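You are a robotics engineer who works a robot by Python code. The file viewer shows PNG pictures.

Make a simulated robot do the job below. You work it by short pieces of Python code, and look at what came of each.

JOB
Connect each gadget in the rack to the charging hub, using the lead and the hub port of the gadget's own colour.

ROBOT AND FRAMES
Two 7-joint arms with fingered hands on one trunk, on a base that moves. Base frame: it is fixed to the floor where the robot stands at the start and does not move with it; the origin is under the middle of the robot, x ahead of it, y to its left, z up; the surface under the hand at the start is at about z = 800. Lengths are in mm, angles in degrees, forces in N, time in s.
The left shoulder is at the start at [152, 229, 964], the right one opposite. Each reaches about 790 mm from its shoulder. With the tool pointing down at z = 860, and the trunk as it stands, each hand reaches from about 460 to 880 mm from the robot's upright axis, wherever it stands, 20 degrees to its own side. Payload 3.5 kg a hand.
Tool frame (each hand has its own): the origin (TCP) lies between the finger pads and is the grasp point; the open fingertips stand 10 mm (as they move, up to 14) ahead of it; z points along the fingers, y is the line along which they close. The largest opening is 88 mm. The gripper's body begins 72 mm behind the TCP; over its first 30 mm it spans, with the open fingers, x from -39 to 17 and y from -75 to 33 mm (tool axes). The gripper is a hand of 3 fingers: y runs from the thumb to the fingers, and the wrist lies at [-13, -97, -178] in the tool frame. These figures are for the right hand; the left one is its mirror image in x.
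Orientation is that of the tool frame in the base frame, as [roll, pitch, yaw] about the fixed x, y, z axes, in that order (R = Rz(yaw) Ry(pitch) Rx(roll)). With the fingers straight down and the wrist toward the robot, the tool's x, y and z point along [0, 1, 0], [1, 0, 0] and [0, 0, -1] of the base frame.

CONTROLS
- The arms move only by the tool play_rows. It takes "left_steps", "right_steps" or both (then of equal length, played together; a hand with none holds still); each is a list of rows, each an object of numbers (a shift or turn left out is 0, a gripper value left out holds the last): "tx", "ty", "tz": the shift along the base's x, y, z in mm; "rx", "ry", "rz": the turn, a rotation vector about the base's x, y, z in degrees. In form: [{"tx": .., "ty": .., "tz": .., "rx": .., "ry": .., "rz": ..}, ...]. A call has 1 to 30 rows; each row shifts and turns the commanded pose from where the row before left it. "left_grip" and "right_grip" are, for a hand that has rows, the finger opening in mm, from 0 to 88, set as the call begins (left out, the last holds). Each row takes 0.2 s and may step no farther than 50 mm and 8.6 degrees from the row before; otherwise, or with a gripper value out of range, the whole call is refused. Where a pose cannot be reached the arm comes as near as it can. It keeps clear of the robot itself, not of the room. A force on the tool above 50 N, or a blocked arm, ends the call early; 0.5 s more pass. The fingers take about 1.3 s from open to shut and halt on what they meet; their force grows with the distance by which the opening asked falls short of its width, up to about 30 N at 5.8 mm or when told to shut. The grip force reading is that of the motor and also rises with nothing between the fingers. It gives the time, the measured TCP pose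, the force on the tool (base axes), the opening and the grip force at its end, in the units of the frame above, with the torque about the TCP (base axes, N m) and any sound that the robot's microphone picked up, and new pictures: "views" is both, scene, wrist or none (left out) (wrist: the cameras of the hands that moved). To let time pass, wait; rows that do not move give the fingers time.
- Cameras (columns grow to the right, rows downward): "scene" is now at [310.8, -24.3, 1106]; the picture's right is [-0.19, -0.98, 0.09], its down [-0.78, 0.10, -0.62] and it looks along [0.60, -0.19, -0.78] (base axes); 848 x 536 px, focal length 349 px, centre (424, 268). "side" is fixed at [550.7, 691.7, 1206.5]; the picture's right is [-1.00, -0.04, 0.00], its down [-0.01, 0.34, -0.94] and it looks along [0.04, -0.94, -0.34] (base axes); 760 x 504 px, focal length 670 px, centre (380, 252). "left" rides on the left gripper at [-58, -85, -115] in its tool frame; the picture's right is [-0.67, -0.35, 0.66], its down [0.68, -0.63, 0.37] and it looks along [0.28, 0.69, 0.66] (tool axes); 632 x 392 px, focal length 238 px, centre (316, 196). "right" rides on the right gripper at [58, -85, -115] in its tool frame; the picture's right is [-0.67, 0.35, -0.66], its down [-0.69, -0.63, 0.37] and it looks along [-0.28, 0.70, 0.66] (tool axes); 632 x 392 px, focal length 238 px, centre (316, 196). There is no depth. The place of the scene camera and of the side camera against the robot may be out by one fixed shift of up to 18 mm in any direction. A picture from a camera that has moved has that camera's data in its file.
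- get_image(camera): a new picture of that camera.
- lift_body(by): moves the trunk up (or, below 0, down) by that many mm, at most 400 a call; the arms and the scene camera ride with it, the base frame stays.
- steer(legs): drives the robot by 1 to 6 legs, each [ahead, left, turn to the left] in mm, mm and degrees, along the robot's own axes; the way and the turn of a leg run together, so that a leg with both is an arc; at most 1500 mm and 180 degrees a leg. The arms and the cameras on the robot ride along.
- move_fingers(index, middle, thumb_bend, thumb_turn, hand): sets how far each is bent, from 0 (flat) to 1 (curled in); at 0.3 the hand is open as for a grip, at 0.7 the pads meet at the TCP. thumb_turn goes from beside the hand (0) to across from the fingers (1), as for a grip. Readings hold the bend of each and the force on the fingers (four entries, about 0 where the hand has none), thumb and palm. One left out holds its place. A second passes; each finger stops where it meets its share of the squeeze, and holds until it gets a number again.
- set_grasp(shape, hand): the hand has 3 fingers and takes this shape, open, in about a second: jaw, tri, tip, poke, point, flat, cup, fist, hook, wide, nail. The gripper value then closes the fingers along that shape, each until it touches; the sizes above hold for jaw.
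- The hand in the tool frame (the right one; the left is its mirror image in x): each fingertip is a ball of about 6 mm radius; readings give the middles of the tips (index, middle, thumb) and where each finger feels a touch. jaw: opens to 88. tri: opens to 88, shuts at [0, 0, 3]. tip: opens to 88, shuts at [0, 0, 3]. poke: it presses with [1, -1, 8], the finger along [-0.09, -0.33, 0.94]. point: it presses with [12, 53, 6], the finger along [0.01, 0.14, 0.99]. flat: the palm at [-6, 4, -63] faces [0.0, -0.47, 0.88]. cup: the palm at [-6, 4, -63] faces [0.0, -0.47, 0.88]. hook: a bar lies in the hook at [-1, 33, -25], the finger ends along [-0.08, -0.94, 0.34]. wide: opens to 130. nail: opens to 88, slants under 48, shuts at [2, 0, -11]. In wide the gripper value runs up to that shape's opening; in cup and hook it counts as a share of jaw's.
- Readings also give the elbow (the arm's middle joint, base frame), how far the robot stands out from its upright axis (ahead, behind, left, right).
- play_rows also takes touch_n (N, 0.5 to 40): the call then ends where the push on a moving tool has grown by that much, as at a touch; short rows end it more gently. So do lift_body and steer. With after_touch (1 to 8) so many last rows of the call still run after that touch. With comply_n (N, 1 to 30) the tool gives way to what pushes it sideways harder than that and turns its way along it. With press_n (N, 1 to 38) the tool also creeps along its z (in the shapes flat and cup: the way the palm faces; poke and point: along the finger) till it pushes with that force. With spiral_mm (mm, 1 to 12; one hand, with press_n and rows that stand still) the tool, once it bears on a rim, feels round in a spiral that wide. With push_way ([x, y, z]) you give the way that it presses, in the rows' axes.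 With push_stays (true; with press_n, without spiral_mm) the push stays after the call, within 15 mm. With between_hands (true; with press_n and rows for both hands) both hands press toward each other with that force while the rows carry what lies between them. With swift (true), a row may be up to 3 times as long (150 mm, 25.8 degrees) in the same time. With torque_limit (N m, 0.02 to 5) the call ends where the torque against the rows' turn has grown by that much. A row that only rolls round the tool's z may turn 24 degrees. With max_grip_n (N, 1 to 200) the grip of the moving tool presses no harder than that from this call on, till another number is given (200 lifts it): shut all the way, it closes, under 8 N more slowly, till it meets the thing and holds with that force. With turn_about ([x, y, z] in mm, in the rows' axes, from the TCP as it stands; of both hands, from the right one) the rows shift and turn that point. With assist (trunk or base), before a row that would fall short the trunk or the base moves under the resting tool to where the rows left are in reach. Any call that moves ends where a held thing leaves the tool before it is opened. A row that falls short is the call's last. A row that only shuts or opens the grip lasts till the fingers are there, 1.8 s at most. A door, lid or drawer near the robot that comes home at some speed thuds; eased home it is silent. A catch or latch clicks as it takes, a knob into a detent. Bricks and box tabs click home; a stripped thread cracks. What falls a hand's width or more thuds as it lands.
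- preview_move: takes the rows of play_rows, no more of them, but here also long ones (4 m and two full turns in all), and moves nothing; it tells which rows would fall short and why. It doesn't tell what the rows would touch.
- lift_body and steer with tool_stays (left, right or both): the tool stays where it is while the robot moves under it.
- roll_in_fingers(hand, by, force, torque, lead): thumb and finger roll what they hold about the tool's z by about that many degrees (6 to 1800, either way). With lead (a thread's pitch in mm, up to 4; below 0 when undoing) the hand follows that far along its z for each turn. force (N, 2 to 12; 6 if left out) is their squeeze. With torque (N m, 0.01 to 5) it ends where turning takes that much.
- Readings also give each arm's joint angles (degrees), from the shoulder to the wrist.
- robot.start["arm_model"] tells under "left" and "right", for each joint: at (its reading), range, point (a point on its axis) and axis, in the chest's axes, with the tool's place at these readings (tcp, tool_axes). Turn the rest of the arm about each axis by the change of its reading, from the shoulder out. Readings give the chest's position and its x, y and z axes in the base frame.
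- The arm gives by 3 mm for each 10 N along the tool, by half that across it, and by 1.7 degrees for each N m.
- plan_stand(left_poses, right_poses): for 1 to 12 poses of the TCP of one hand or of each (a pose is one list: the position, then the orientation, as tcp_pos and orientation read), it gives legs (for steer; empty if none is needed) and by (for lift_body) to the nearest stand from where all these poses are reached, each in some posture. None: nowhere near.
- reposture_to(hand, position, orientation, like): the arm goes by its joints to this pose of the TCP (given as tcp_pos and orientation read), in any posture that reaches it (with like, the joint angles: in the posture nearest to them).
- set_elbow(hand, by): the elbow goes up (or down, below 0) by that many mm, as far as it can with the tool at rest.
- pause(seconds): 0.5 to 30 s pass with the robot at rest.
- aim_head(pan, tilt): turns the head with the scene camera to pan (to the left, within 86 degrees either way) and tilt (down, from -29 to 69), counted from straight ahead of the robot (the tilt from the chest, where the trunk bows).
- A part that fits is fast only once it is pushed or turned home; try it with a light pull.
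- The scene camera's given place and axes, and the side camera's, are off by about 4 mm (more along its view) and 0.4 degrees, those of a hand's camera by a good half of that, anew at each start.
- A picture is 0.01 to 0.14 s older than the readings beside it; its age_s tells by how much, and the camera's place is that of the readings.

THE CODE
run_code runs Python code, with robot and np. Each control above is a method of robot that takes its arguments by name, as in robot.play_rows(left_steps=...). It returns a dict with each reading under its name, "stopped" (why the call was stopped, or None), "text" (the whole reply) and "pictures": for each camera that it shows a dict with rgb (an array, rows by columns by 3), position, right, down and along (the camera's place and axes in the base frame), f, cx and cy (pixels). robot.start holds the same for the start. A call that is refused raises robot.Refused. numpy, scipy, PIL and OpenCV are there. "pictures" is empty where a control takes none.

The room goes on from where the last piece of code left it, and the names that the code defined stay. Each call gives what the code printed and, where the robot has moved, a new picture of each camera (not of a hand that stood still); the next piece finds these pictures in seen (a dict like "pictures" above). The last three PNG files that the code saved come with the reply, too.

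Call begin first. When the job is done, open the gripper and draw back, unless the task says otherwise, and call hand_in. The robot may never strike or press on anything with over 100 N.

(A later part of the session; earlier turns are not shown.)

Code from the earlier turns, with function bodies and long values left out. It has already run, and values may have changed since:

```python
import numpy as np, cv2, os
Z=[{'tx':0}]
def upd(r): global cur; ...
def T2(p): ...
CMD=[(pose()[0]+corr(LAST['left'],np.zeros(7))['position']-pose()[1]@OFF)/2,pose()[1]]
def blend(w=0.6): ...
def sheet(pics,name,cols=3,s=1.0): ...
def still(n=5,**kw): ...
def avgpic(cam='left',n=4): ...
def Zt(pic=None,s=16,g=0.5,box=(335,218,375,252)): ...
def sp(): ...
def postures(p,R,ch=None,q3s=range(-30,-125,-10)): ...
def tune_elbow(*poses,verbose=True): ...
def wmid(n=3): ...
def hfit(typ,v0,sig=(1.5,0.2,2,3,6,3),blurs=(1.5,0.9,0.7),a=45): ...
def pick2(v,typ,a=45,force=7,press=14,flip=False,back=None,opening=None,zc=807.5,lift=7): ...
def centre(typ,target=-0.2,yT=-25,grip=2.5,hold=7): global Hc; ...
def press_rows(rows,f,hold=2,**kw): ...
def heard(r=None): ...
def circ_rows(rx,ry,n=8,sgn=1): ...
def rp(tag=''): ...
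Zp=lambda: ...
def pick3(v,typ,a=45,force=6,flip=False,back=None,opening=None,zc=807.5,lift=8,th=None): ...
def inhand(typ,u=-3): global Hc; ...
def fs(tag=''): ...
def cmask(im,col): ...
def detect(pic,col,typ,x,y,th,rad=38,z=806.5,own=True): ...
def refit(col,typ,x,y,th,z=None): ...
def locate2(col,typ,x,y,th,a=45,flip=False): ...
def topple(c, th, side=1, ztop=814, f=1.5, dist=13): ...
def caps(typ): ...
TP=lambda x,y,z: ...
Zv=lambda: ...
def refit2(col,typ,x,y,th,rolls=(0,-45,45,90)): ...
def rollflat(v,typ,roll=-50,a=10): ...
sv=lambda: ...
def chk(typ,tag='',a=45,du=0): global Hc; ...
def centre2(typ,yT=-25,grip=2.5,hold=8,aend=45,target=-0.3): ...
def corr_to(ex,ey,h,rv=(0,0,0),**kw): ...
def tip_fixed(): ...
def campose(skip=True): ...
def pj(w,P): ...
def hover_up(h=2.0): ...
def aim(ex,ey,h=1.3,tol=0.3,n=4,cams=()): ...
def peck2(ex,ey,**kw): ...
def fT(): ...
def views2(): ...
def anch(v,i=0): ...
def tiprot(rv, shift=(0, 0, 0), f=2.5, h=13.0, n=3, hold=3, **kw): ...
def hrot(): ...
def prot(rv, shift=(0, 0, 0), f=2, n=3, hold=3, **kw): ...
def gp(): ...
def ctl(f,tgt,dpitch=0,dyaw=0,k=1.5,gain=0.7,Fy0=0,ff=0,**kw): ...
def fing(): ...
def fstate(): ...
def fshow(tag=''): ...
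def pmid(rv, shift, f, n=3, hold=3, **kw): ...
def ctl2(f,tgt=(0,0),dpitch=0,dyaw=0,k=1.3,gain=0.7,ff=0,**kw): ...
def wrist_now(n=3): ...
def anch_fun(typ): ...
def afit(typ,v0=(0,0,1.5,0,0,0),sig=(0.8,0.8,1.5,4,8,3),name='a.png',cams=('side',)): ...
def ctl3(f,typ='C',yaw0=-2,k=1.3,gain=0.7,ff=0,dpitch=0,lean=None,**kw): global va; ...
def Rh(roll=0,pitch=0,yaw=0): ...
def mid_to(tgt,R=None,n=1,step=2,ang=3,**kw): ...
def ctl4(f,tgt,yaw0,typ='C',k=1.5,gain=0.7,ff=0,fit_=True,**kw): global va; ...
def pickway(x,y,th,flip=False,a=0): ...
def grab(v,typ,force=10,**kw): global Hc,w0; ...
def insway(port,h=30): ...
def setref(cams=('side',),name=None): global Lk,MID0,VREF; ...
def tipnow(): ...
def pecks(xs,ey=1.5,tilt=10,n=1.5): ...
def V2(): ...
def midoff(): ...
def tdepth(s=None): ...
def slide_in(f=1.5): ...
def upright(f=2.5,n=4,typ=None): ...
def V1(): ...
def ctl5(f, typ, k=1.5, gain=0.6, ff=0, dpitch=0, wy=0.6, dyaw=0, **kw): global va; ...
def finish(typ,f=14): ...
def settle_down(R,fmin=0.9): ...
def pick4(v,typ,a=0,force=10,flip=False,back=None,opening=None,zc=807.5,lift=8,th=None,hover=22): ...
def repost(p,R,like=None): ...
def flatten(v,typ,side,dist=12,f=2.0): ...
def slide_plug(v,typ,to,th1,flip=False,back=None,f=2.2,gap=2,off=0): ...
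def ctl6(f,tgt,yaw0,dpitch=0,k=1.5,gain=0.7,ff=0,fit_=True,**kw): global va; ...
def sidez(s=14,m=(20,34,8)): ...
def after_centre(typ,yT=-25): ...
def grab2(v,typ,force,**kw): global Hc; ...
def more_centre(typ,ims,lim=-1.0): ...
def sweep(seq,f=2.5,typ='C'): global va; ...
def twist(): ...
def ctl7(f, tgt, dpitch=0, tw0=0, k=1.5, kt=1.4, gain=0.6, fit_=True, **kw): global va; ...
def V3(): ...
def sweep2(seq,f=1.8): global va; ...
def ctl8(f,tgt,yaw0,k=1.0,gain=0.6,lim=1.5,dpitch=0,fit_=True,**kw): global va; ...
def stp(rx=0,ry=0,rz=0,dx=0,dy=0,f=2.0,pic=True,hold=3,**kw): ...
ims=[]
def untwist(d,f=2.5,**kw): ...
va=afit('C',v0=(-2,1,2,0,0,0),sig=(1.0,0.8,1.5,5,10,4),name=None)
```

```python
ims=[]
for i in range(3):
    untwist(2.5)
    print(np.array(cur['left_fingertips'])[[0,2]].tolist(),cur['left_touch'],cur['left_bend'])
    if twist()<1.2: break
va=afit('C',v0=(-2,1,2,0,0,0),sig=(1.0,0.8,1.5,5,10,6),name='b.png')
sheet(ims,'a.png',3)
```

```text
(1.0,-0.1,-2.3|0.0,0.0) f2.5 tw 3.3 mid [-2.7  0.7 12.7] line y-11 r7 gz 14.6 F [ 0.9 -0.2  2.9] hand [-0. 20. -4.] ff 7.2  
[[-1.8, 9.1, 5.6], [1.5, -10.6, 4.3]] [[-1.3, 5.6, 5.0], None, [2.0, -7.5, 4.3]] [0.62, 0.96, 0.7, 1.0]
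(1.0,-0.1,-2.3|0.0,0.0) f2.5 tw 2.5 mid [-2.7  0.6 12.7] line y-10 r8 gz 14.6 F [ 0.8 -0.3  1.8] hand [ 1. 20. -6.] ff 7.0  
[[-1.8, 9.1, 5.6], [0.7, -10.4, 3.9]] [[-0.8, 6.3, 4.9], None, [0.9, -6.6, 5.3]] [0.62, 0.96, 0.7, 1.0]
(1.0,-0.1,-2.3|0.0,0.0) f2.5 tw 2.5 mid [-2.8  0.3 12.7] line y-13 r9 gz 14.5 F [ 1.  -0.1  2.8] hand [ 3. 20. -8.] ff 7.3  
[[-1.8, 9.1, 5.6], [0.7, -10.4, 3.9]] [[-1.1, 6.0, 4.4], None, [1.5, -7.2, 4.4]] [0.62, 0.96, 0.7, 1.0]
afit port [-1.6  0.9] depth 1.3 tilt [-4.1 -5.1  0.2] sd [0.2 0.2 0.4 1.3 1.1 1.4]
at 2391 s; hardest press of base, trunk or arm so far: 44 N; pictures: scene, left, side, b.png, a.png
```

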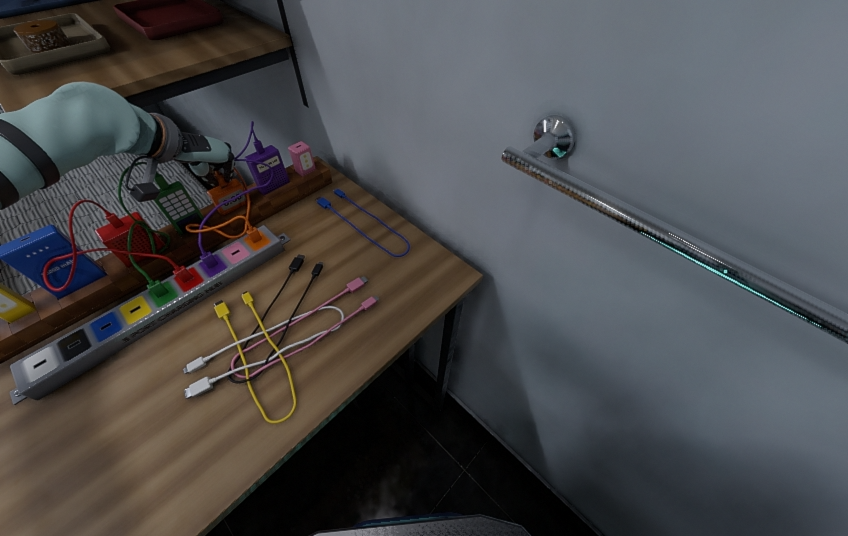

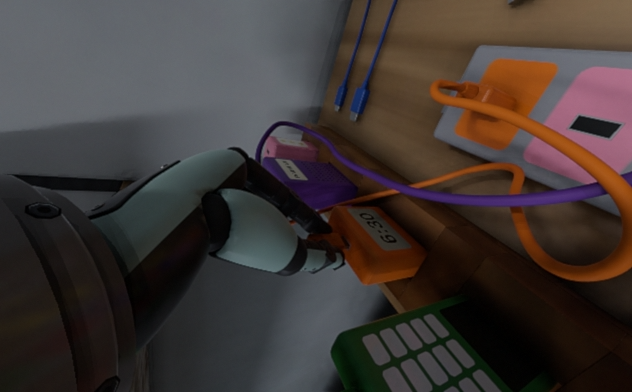

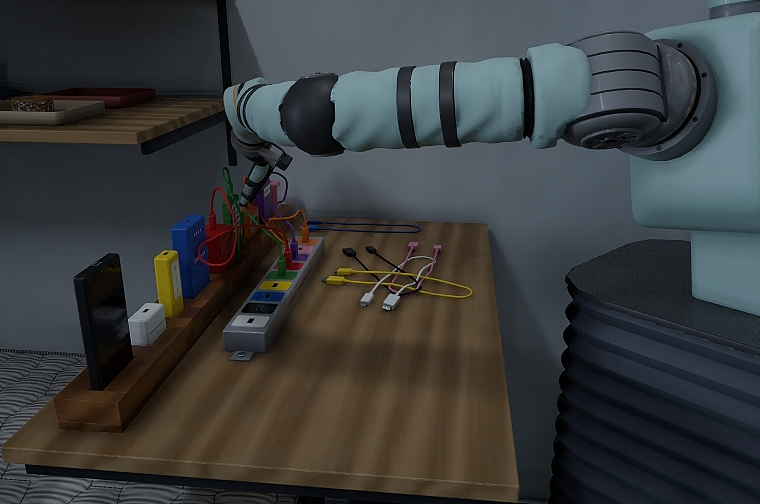

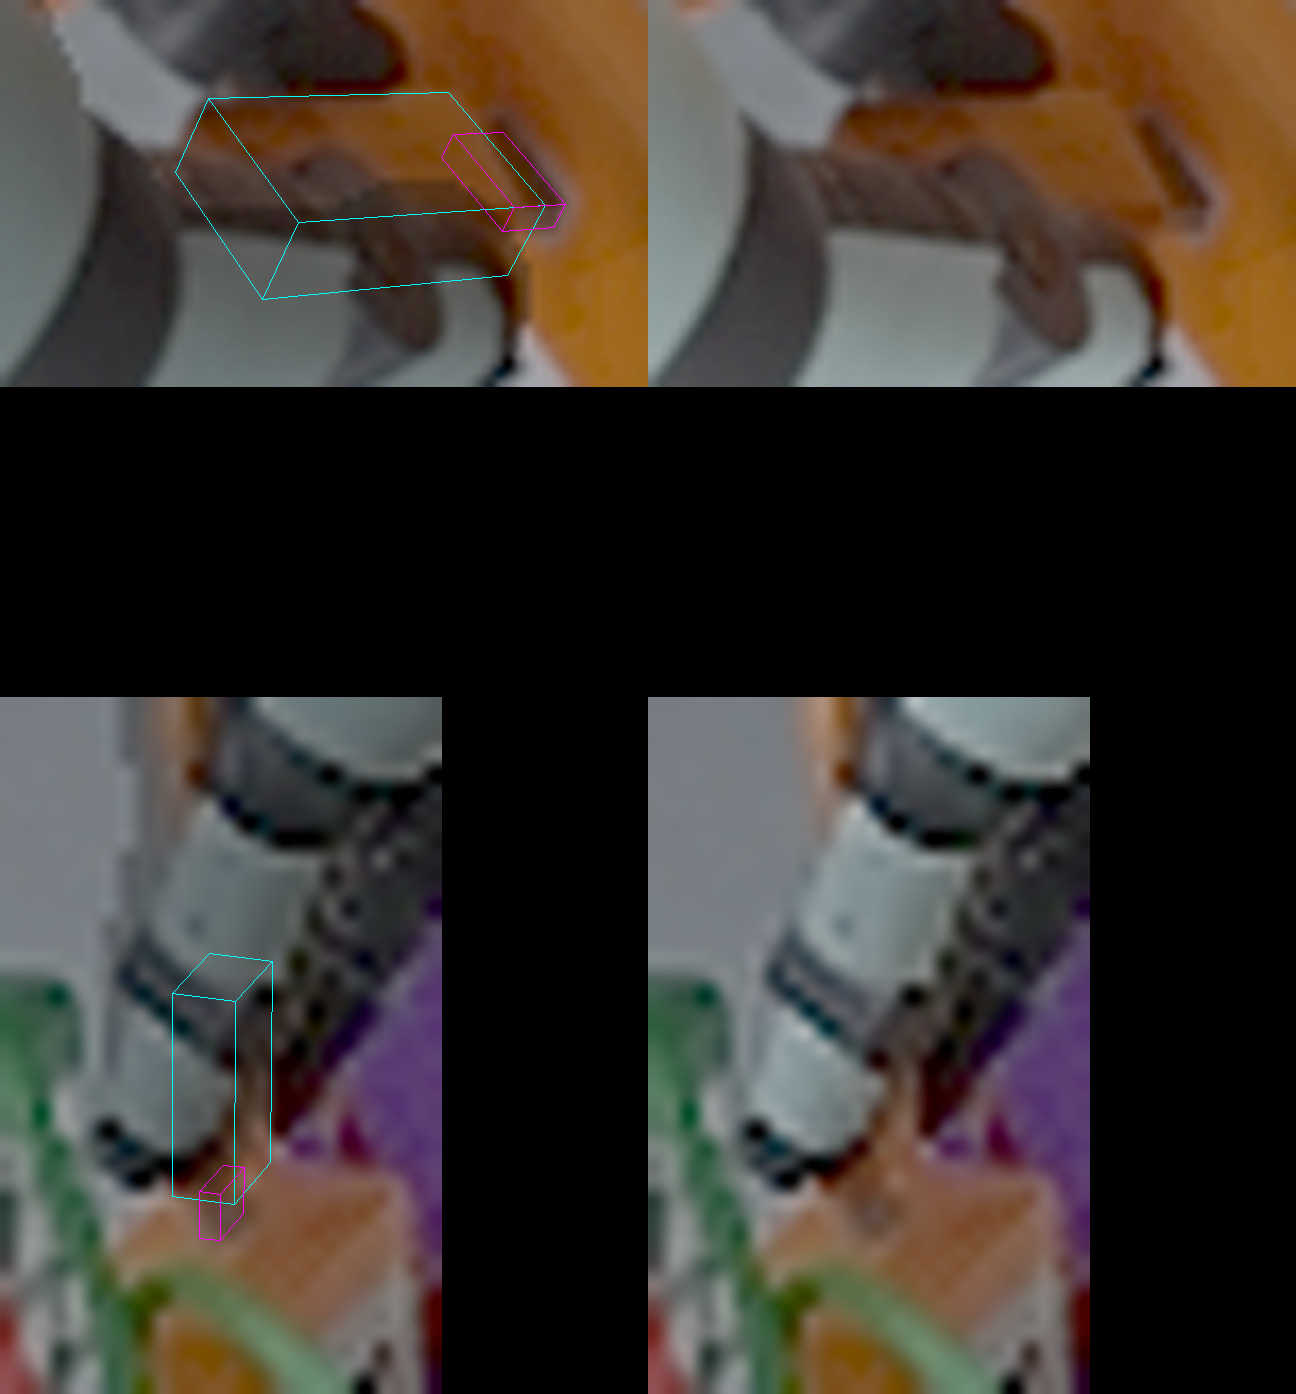

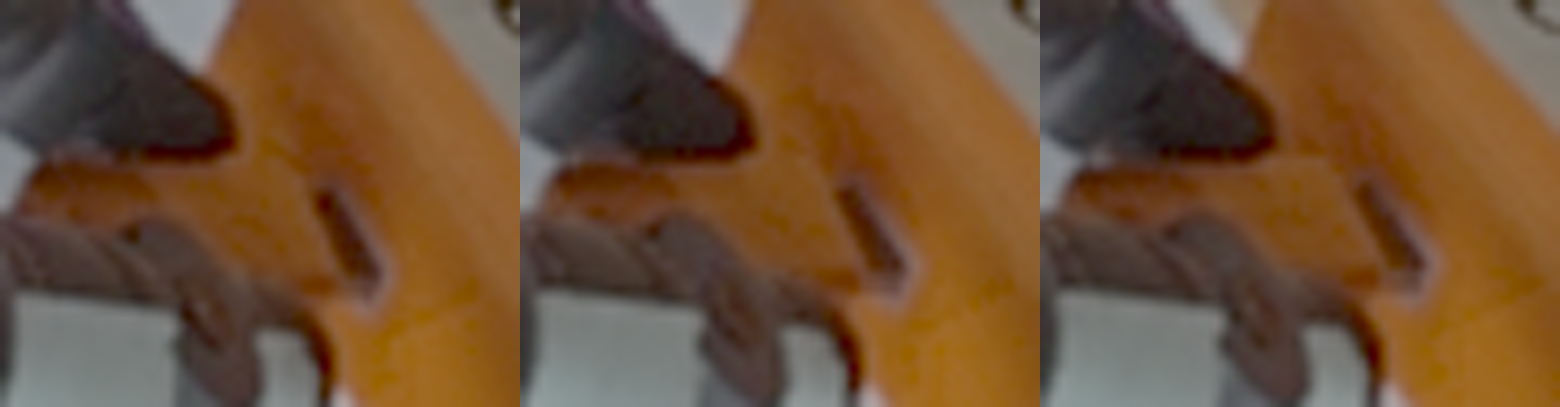

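```python
ims=[]
untwist(-4,pic=False);untwist(-4,pic=False);stp(dx=0.5,dy=-0.4,f=2.5)
va=afit('C',v0=(-2,1,2,0,0,0),sig=(1.0,0.8,1.5,5,10,6),name=None)
stp(f=4,max_grip_n=7,hold=5)
stp(rx=float(np.clip(fT()[1],-1.5,1.5)),f=6.5,hold=4)
va=afit('C',v0=(-2,1,2,0,0,0),sig=(1.0,0.8,1.5,5,10,6),name=None)
sheet(ims+sidez(10),'a.png',3)
```

```text
(-1.7,0.2,3.6|0.0,0.0) f2.5 tw 3.6 mid [-2.2  0.5 12.6] line y-12 r9 gz 14.3 F [1.2 0.3 2.8] hand [ 0. 20. -5.] ff 7.0  
(-1.7,0.2,3.6|0.0,0.0) f2.5 tw 3.6 mid [-2.3  0.8 13.1] line y-9 r7 gz 14.8 F [ 0.5 -0.3  2. ] hand [-2. 20. -1.] ff 7.0  
(0.0,0.0,0.0|0.5,-0.4) f2.5 tw 3.6 mid [-2.4  0.7 13. ] line y-9 r7 gz 14.7 F [0.4 0.2 2.9] hand [-2. 20. -1.] ff 7.2  
afit port [-1.8  1.4] depth 1.4 tilt [-2.7 -3.1 -1.2] sd [0.2 0.2 0.3 1.3 1.3 1.7]
(0.0,0.0,0.0|0.0,0.0) f4.0 tw 3.7 mid [-1.2  0.3 11.9] line y-10 r5 gz 12.9 F [0.  0.  3.2] hand [-2. 20. -1.] ff 11.4  
(0.0,0.0,0.0|0.0,0.0) f6.5 tw 3.7 mid [-1.6  0.3 11.5] line y-9 r5 gz 12.4 F [0.6 0.  6. ] hand [-2. 20. -1.] ff 11.2  
afit port [-1.9  1.6] depth 1.3 tilt [-0.4 -0.9  1.2] sd [0.2 0.3 0.4 2.  1.9 2. ]
at 2398 s; hardest press of base, trunk or arm so far: 44 N; pictures: scene, left, side, a.png
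```

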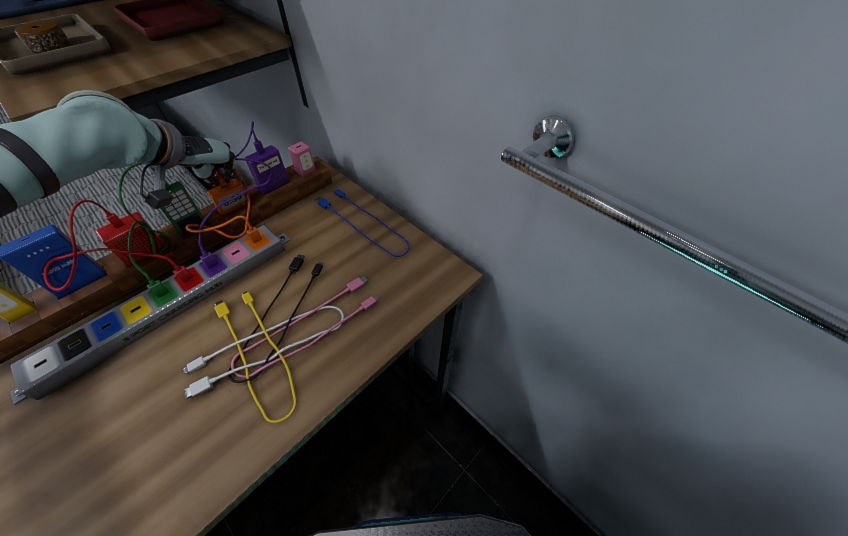

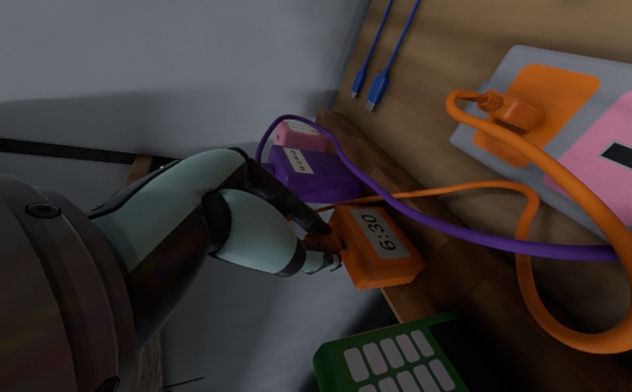

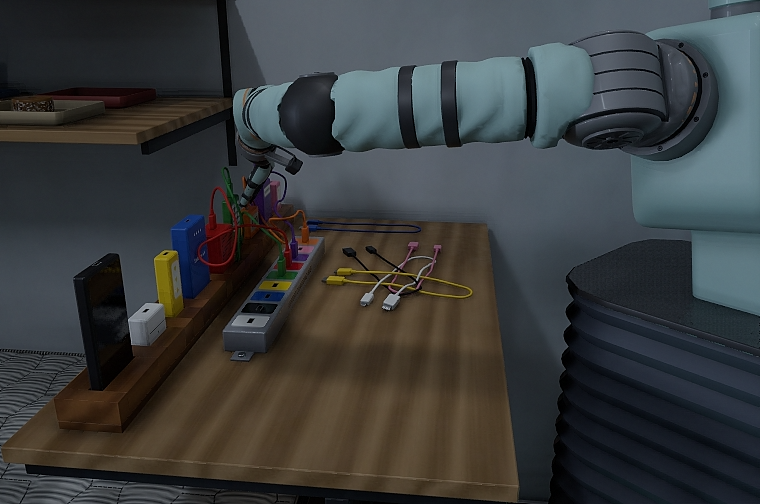

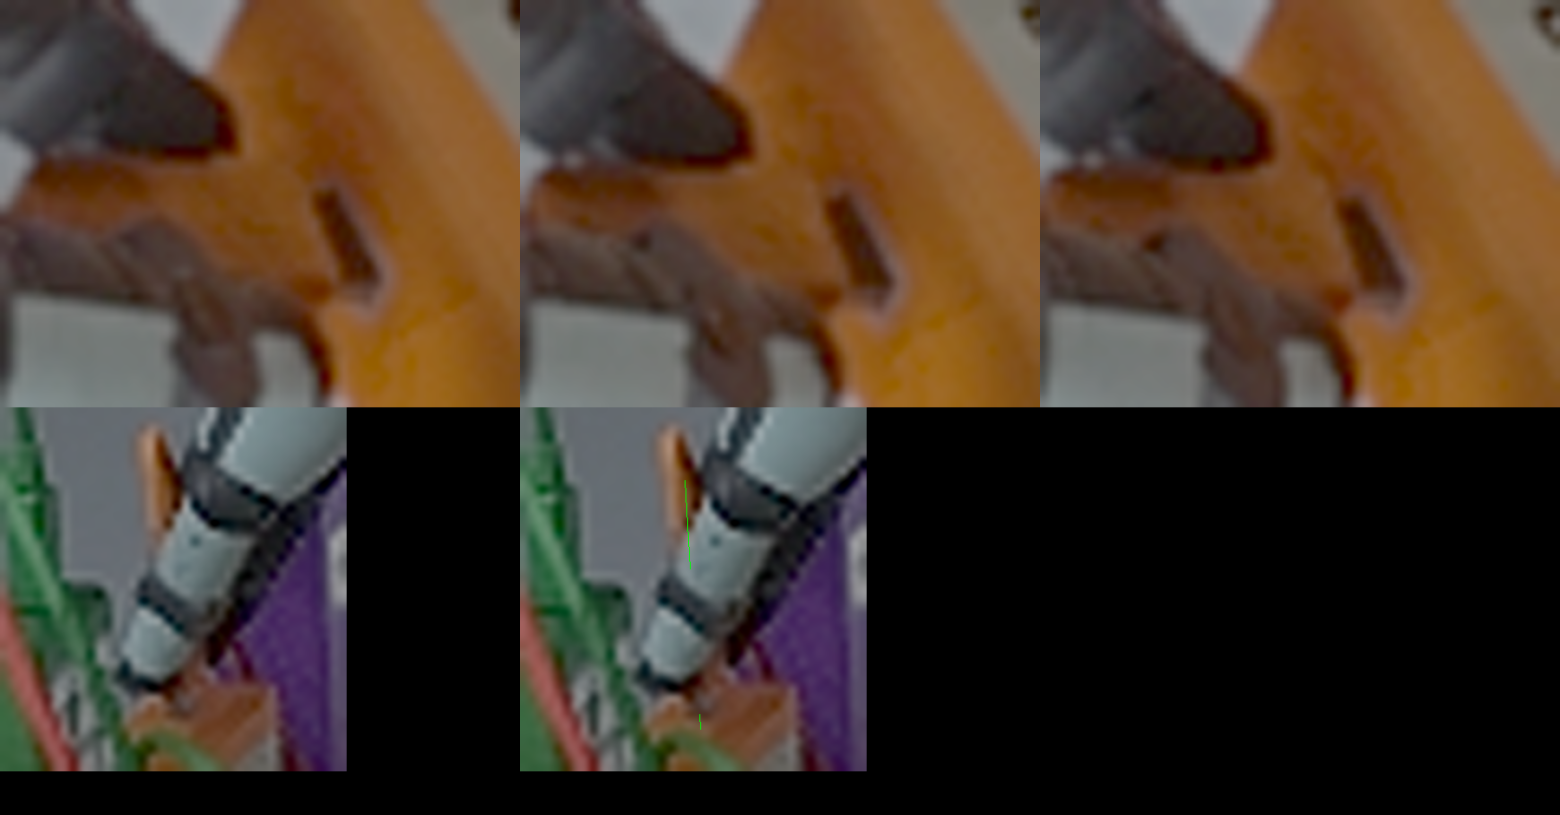

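```python
ims=[]
for f,rz in ((8.5,2),(10.5,1.5),(12,0),(13.5,0)):
    F=fT();s=stp(rx=float(np.clip(F[1],-1.5,1.5)),rz=rz,dx=float(np.clip(-0.5*F[0],-0.5,0.5)),f=f,hold=4)
    if heard() or s['mid'][2]<8 or twist()>7.5: break
va=afit('C',v0=(-2,1,2,0,0,0),sig=(1.0,0.8,1.5,5,10,6),name=None)
sheet(ims+sidez(10),'a.png',3)
```

```text
(0.0,0.0,2.0|-0.3,0.0) f8.5 tw 4.5 mid [-1.3 -0.2 11.4] line y-9 r6 gz 12.1 F [0.8 0.  7.5] hand [-2. 20.  1.] ff 11.2  
(0.0,0.0,1.5|-0.4,0.0) f10.5 tw 5.6 mid [-1.6  0.5 11.2] line y-12 r6 gz 11.9 F [ 1.2  0.3 10. ] hand [-2. 20.  2.] ff 11.0  
(0.3,0.0,0.0|-0.5,0.0) f12.0 tw 5.6 mid [-2.6 -0.4 10.8] line y-10 r9 gz 11.1 F [ 1.3  0.1 11.4] hand [-2. 20.  2.] ff 10.9  
(0.1,0.0,0.0|-0.5,0.0) f13.5 tw 6.2 mid [-2.5 -1.1  8.7] line y-12 r10 gz 8.9 F [ 1.3  0.2 12.7] hand [-2. 20.  2.] ff 10.8  
afit port [-2.9  1.3] depth 2.2 tilt [ 4.4 -4.6  0.6] sd [0.4 0.4 0.4 1.9 1.9 3.8]
at 2403 s; hardest press of base, trunk or arm so far: 44 N; pictures: scene, left, side, a.png
```

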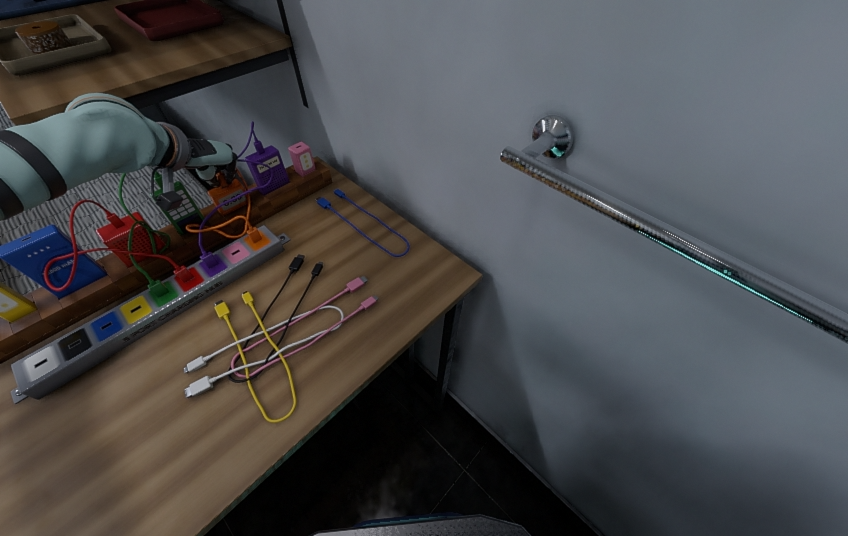

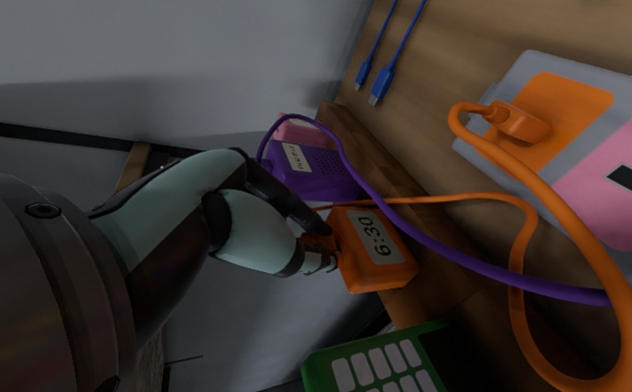

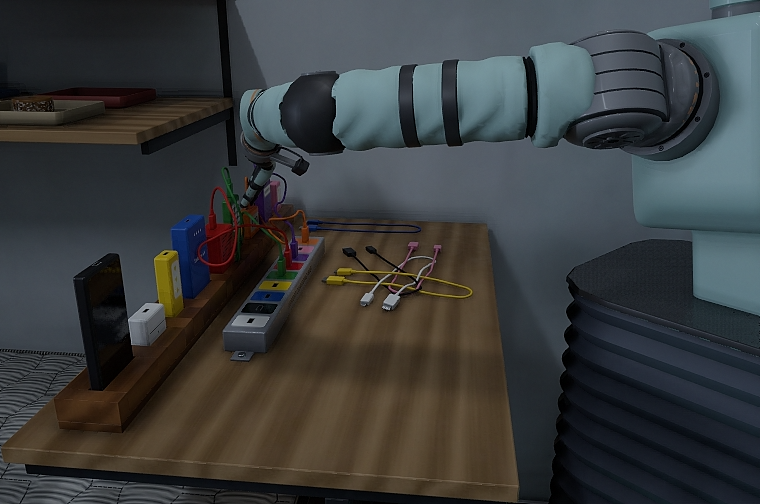

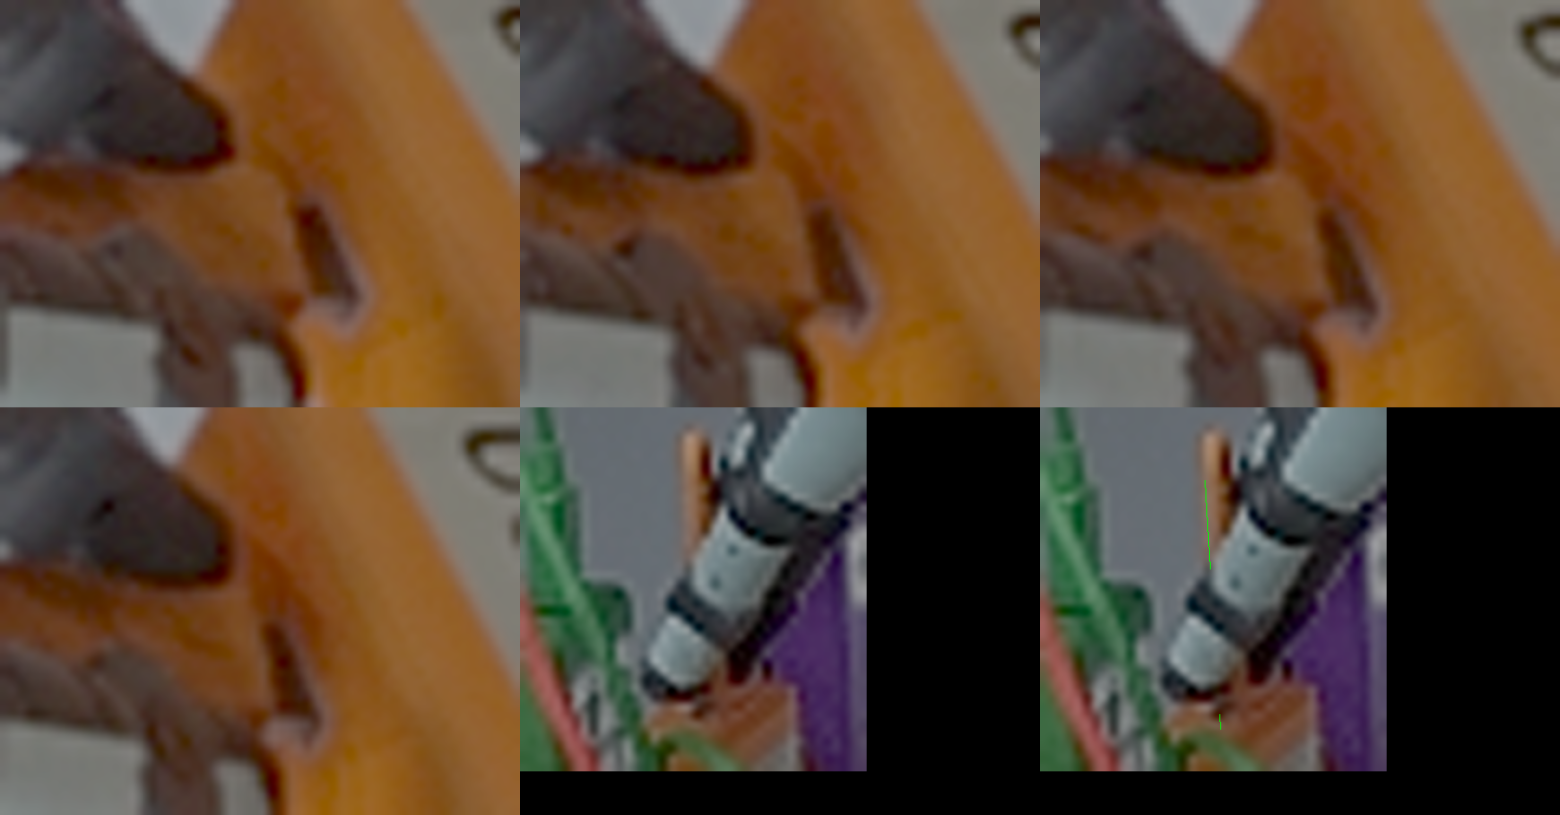

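```python
print(cur['text'])
def tq(n=4):
    a=[robot.get_image(camera='left').get('left_wrist_torque') for _ in range(n)]
    return a
print(tq())
print(T2(np.array(cur['left_wrist_torque'])))
ims=[]
stp(f=6,hold=3);print(cur['left_wrist_torque'],T2(np.array(cur['left_wrist_torque'])))
stp(f=3,hold=3);print(cur['left_wrist_torque'],T2(np.array(cur['left_wrist_torque'])))
stp(f=2,hold=3);print(cur['left_wrist_torque'],T2(np.array(cur['left_wrist_torque'])))
sheet(ims,'a.png',3)
```

```text
time_s: 2403.3
left_tcp_pos: [813.6, -424.1, 893.0]
left_orientation: [177.8, -24.9, -0.6]
left_ft_force: [0.6, 1.2, 12.4]
left_mean force: [1.27, 0.09, 12.68]
left_still pressing with: 13.5
left_wrist_torque: [-0.02, -0.08, 0.05]
left_width: 0.1
left_grasp_force: 6.8
left_shape: tip
left_bend: [0.63, 1.0, 0.7, 1.0]
left_finger forces: [10.8, 0.1, 0.0, 0.0, 13.2, 0.0]
left_fingertips: [[-0.4, 9.1, 5.2], [6.5, -2.0, -49.2], [5.8, -9.9, 3.7]]
left_touch: [[-0.4, 6.1, 4.2], -, [4.6, -6.8, 4.2]]
left_joint angles: [76.9, 59.0, -68.0, 69.9, 88.5, -44.0, -10.5]
left_elbow: [637.3, -58.2, 1098.0]
right_tcp_pos: [-80.5, -350.9, 339.1]
right_orientation: [-135.9, 2.9, 19.3]
right_ft_force: [0.2, -0.1, -0.6]
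right_mean force: [-0.46, 0.18, -0.03]
right_wrist_torque: [-0.04, -0.02, 0.01]
right_width: 20.0
right_grasp_force: 0.0
right_shape: tip
right_bend: [0.6, 0.93, 0.61, 1.0]
right_finger forces: [0.0, 0.1, 0.0, 0.0, 0.0, 0.0]
right_fingertips: [[0.4, 15.7, 3.6], [-7.8, -2.6, -39.0], [0.1, -17.0, 2.7]]
right_joint angles: [-2.6, 8.3, -2.2, 27.1, 28.9, -27.2, 14.4]
right_elbow: [-74.0, -344.7, 820.4]
left joints allow a turn about the tool's z of: [50.0, -140.0]
trunk travel left (down, up): [-199.0, 256.0]
robot x, y, heading: [111.6, -128.8, -45.4]
stands out: [727.0, 260.0, 484.0, 370.0]
chest position: [127.9, -144.6, 1121.5]
chest axes: [[0.6933, -0.6997, -0.1725], [0.7104, 0.7038, 0.0004], [0.1211, -0.1228, 0.985]]
head pan, tilt: [-5.1, 42.0]
hardest press of base, trunk or arm so far: 44 N
stops so far: 1
[None, None, None, None]
[-0.01 -0.08  0.05]
(0.0,0.0,0.0|0.0,0.0) f6.0 tw 4.4 mid [-3.1 -0.1  9.9] line y-7 r7 gz 10.7 F [1.  0.  8.4] hand [-2. 20.  2.] ff 11.3  
[0.02, -0.07, 0.04] [ 0.03 -0.07  0.04]
(0.0,0.0,0.0|0.0,0.0) f3.0 tw 4.0 mid [-4.2  0.2 11.3] line y-5 r8 gz 11.7 F [ 0.5 -0.5  3.9] hand [-2. 20.  2.] ff 11.6  
[0.01, -0.01, 0.06] [ 0.01 -0.01  0.06]
(0.0,0.0,0.0|0.0,0.0) f2.0 tw 4.8 mid [-3.   0.3 12.1] line y-8 r8 gz 12.7 F [ 0.1 -0.6  2.8] hand [-2. 20.  2.] ff 12.0  
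[-0.01, 0.03, 0.01] [-0.01  0.03  0.01]
at 2407 s; hardest press of base, trunk or arm so far: 44 N; pictures: scene, side, a.png
```

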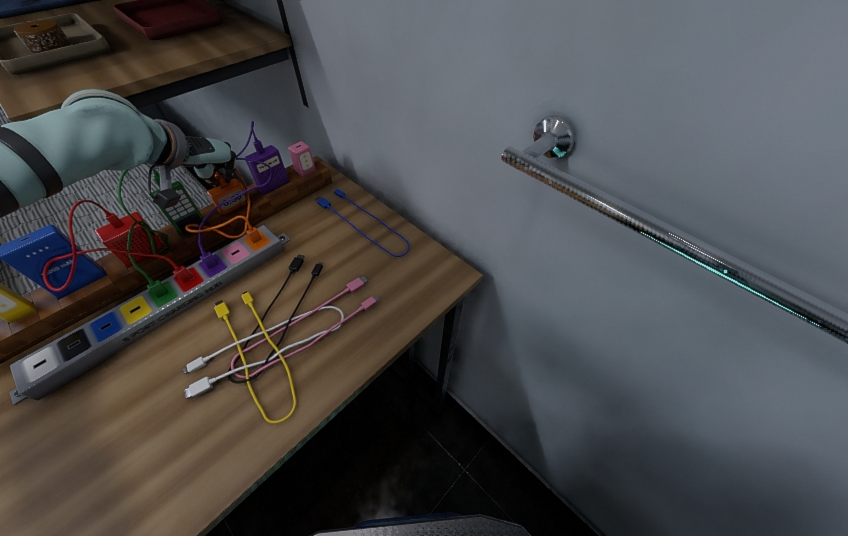

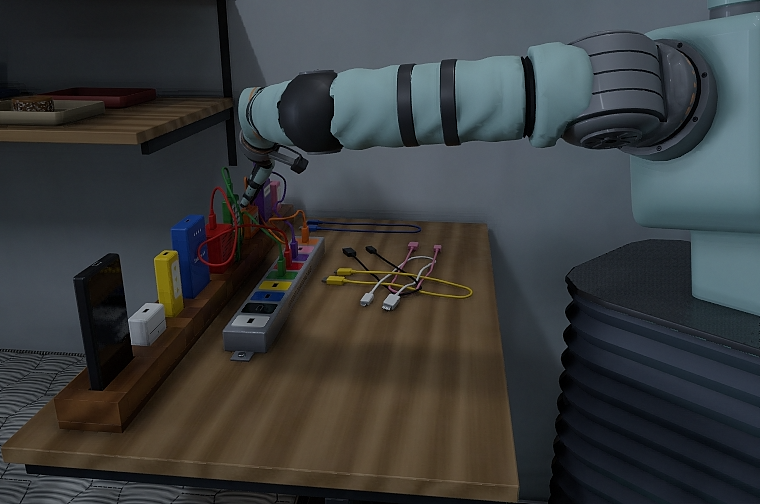

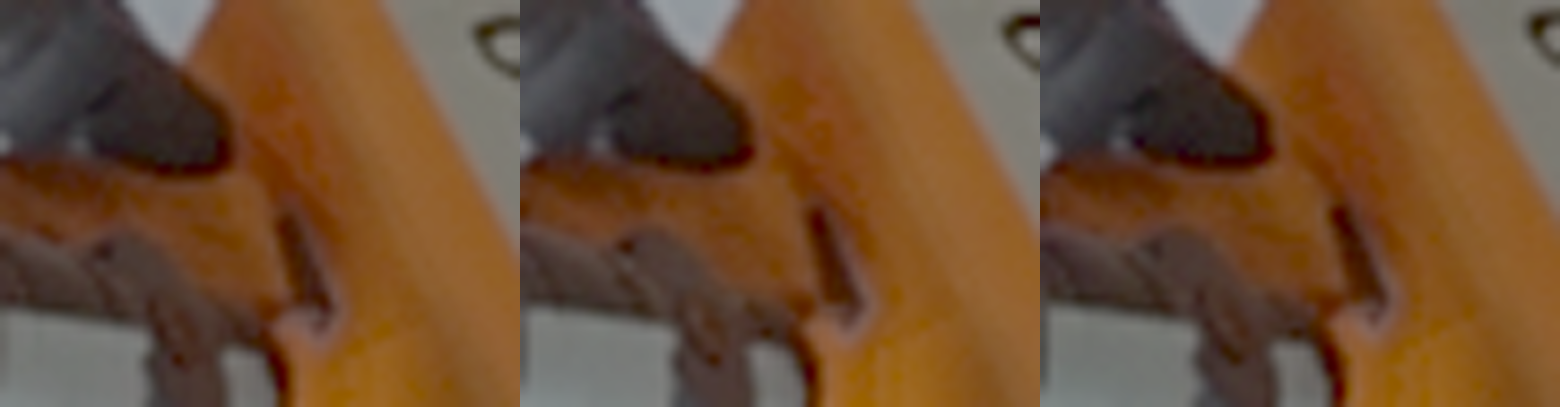

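```python
ims=[]
def tqm(n=4,f=2):
    a=[T2(np.array(cur['left_wrist_torque']))]
    for i in range(n-1):
        press_rows([],f,hold=1);a.append(T2(np.array(cur['left_wrist_torque'])))
    return np.mean(a,0)*1000
stp(dx=0.5,dy=0.8,f=2.5,max_grip_n=3,hold=4);print(tqm(4,2.5))
stp(rx=-2,rz=3,dy=0.3,f=2.5);print(tqm(4,2.5))
va=afit('C',v0=(-2,1,2,0,0,0),sig=(1.0,0.8,1.5,5,10,6),name=None)
stp(rx=-2,rz=3,ry=-3,f=2.5);print(tqm(4,2.5))
stp(rx=-1,ry=-4,f=2.5);print(tqm(4,2.5))
va=afit('C',v0=(-2,1,2,0,0,0),sig=(1.0,0.8,1.5,5,10,6),name='b.png')
sheet(ims+sidez(10),'a.png',3)
```

```text
(0.0,0.0,0.0|0.5,0.8) f2.5 tw 4.7 mid [-3.9  2.2 11.3] line y-9 r5 gz 12.6 F [ 0.1 -1.5  2.9] hand [-2. 20.  2.] ff 9.8  
[-43.78 -18.26  15.  ]
(-2.0,0.0,3.0|0.0,0.3) f2.5 tw 5.5 mid [-3.7  1.3 11.1] line y-8 r6 gz 12.0 F [ 0.6 -1.7  2.5] hand [-5. 20.  5.] ff 9.8  
[-14.78  -3.59   2.5 ]
afit port [-2.4  1.9] depth 1.8 tilt [-1.8 -2.9  4.9] sd [0.3 0.3 0.4 1.4 1.6 2.6]
(-2.0,-3.0,3.0|0.0,0.0) f2.5 tw 7.1 mid [-3.   2.3 11.6] line y-9 r5 gz 12.4 F [ 0.7 -1.5  2.6] hand [-7. 17.  7.] ff 9.5  
[ 11.62 -21.71  -5.  ]
(-1.0,-4.0,0.0|0.0,0.0) f2.5 tw 5.4 mid [-4.   2.  10.9] line y-3 r4 gz 11.8 F [-0.3 -0.5  1.6] hand [-8. 13.  7.] ff 9.4  
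[19.58  6.45  5.  ]
afit port [-3.   2.7] depth 2.2 tilt [-0.6  0.3  4.9] sd [0.3 0.3 0.3 1.3 1.4 3.6]
at 2417 s; hardest press of base, trunk or arm so far: 44 N; pictures: scene, left, side, b.png, a.png
```

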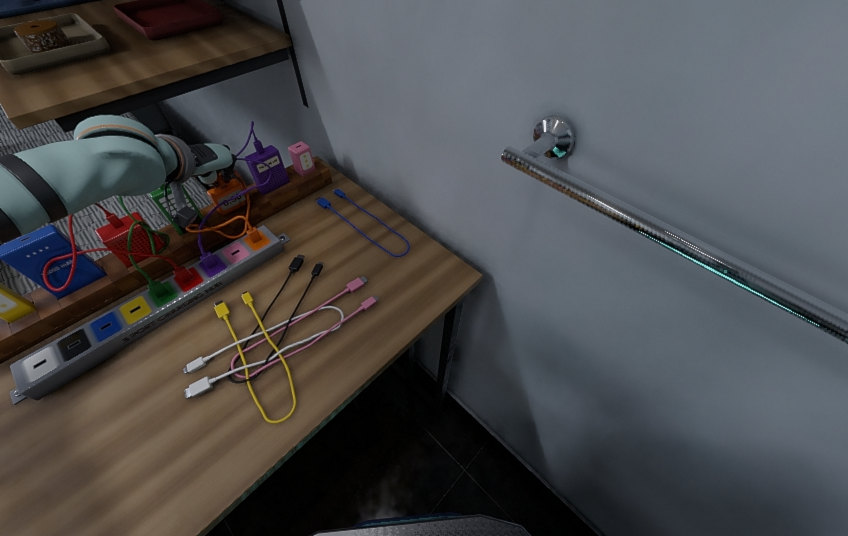

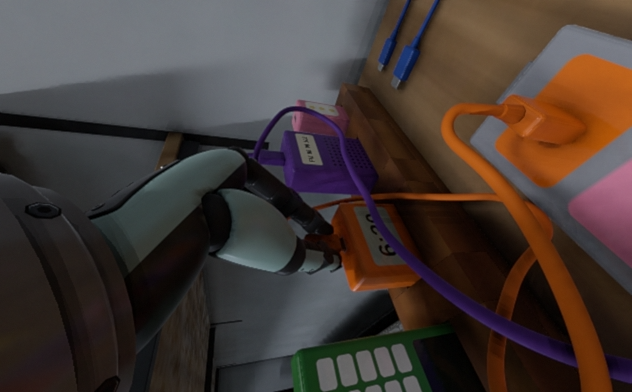

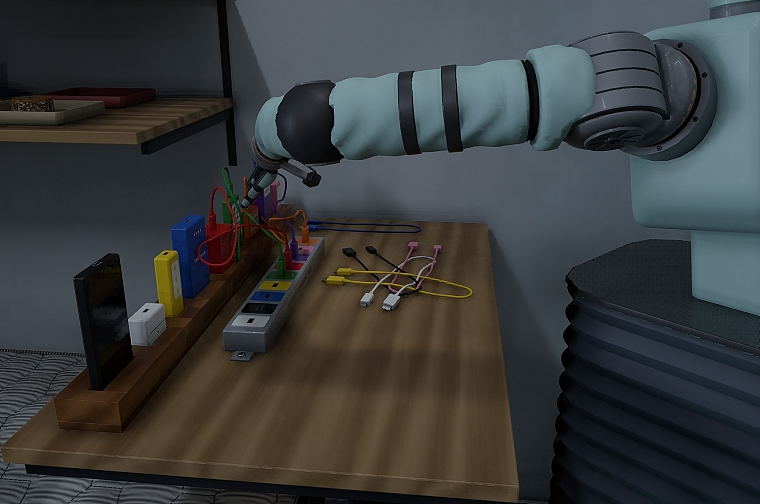

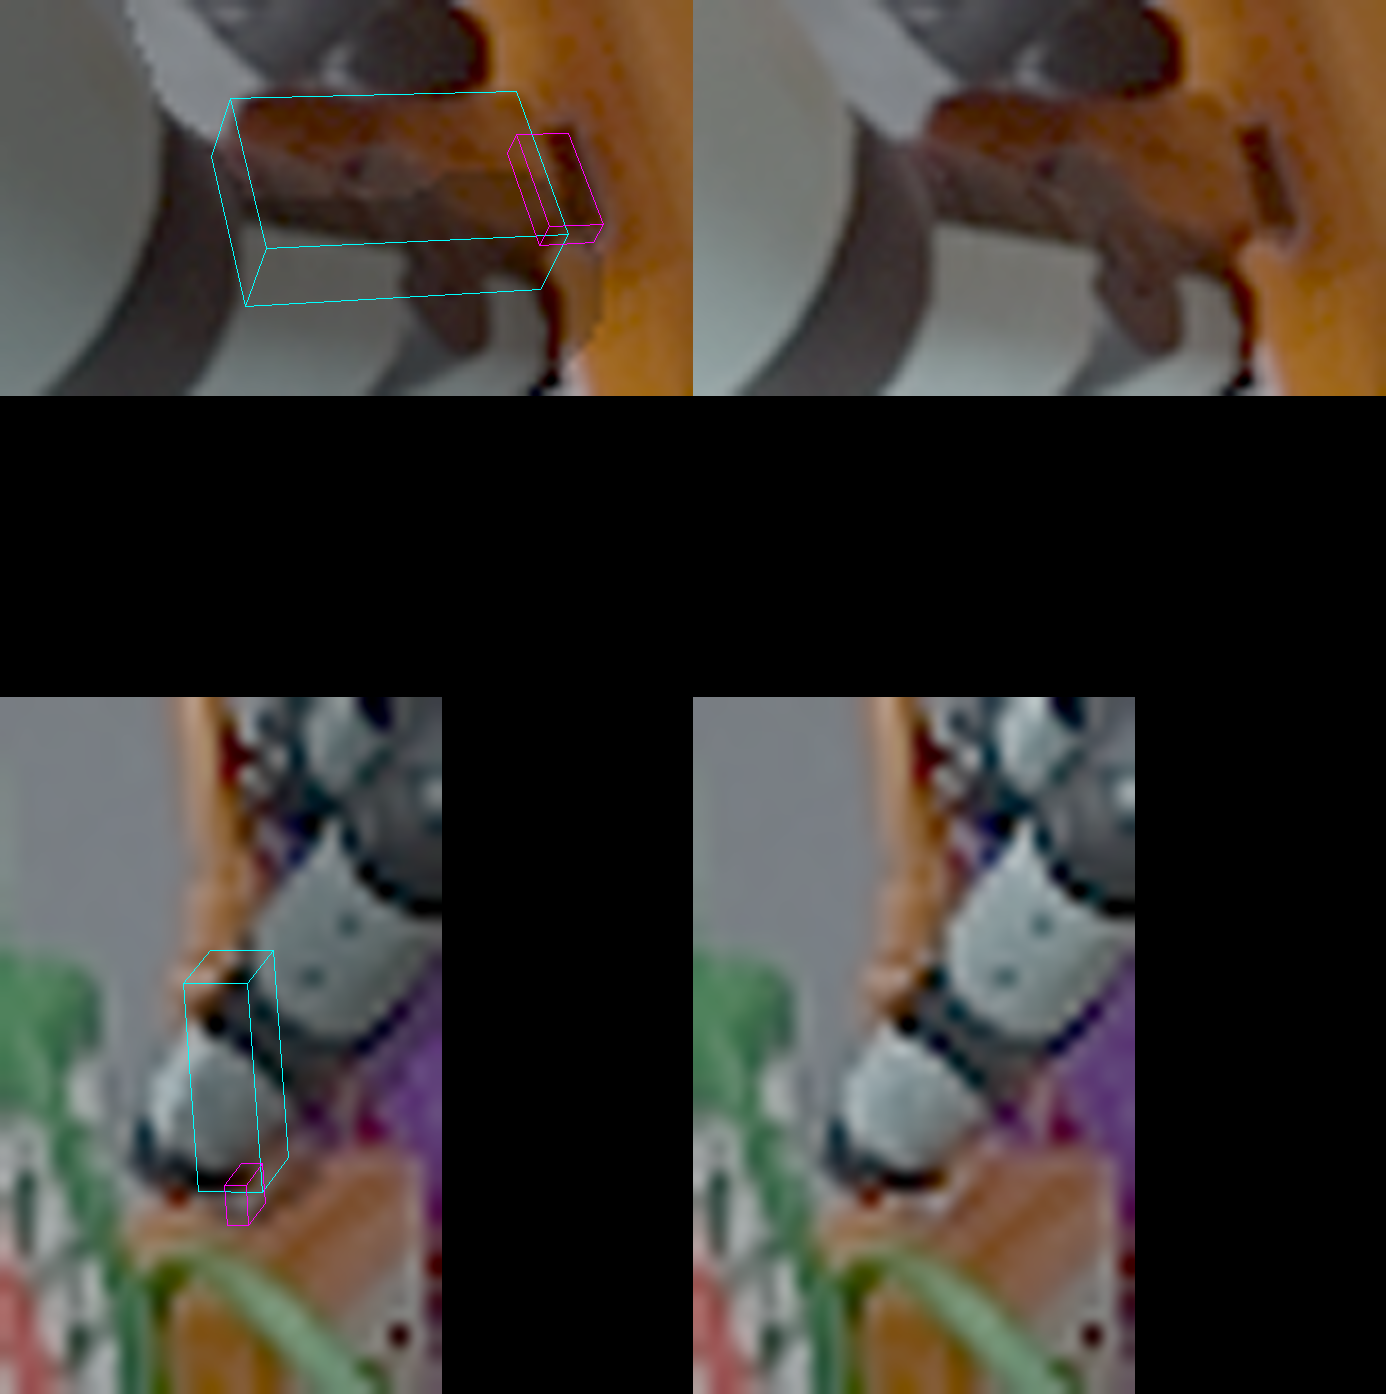

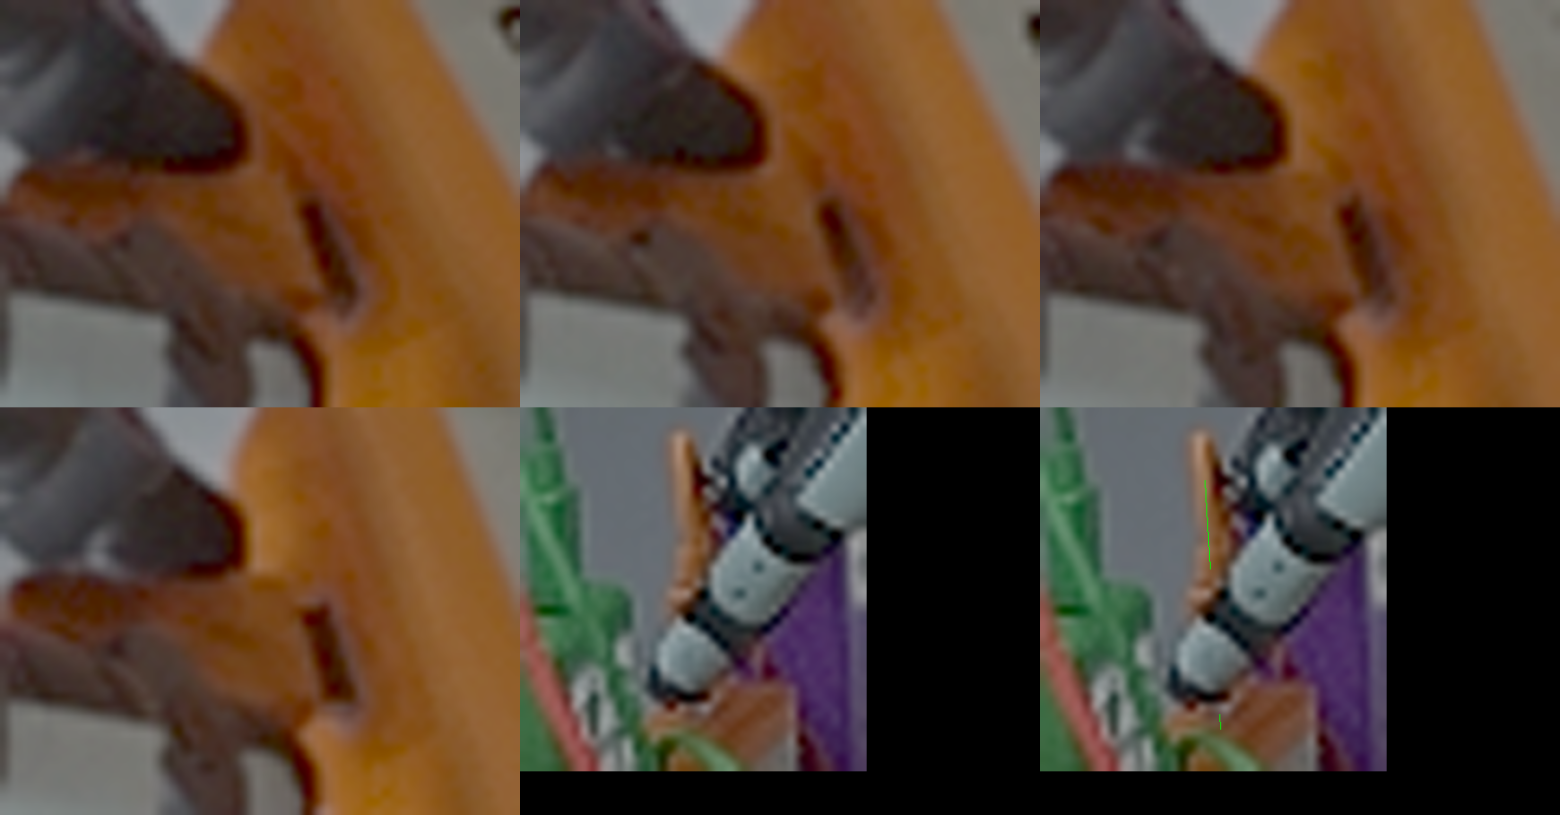

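```python
ims=[]
stp(dx=0.6,f=2.0,hold=3)
r=upd(robot.play_rows(left_steps=Z*5,press_n=1,push_way=[0,0,-1],views='wrist'));blend(1.0)
still(6,left_grip=16,max_grip_n=200);blend(0.8);fshow('open');print(cur['left_fingertips'])
ims.append(Zt(avgpic(n=3),10,0.45,box=(305,215,365,262)))
va=afit('C',v0=(-1.5,1,2.5,0,0,0),sig=(1.0,0.8,1.5,5,10,6),name='b.png')
sheet(ims+sidez(10),'a.png',2)
```

```text
(0.0,0.0,0.0|0.6,0.0) f2.0 tw 6.7 mid [-3.   2.1 10.5] line y-8 r4 gz 11.2 F [ 0.1 -0.8  2.6] hand [-8. 13.  7.] ff 9.5  
open mid [-3.2  2.1 10.1] line y9 r-7 gz 10.9 F [ 0.  -0.4  0.3] hand [-8. 13.  7.] ff 0.0  
[[0.2, 13.1, 4.2], [7.0, -2.7, -40.0], [0.0, -14.5, 3.5]]
afit port [-2.7  2.7] depth 3.0 tilt [-1.4  1.   0.7] sd [0.2 0.2 0.1 1.  1.1 2.6]
at 2422 s; hardest press of base, trunk or arm so far: 44 N; pictures: scene, left, side, b.png, a.png
```

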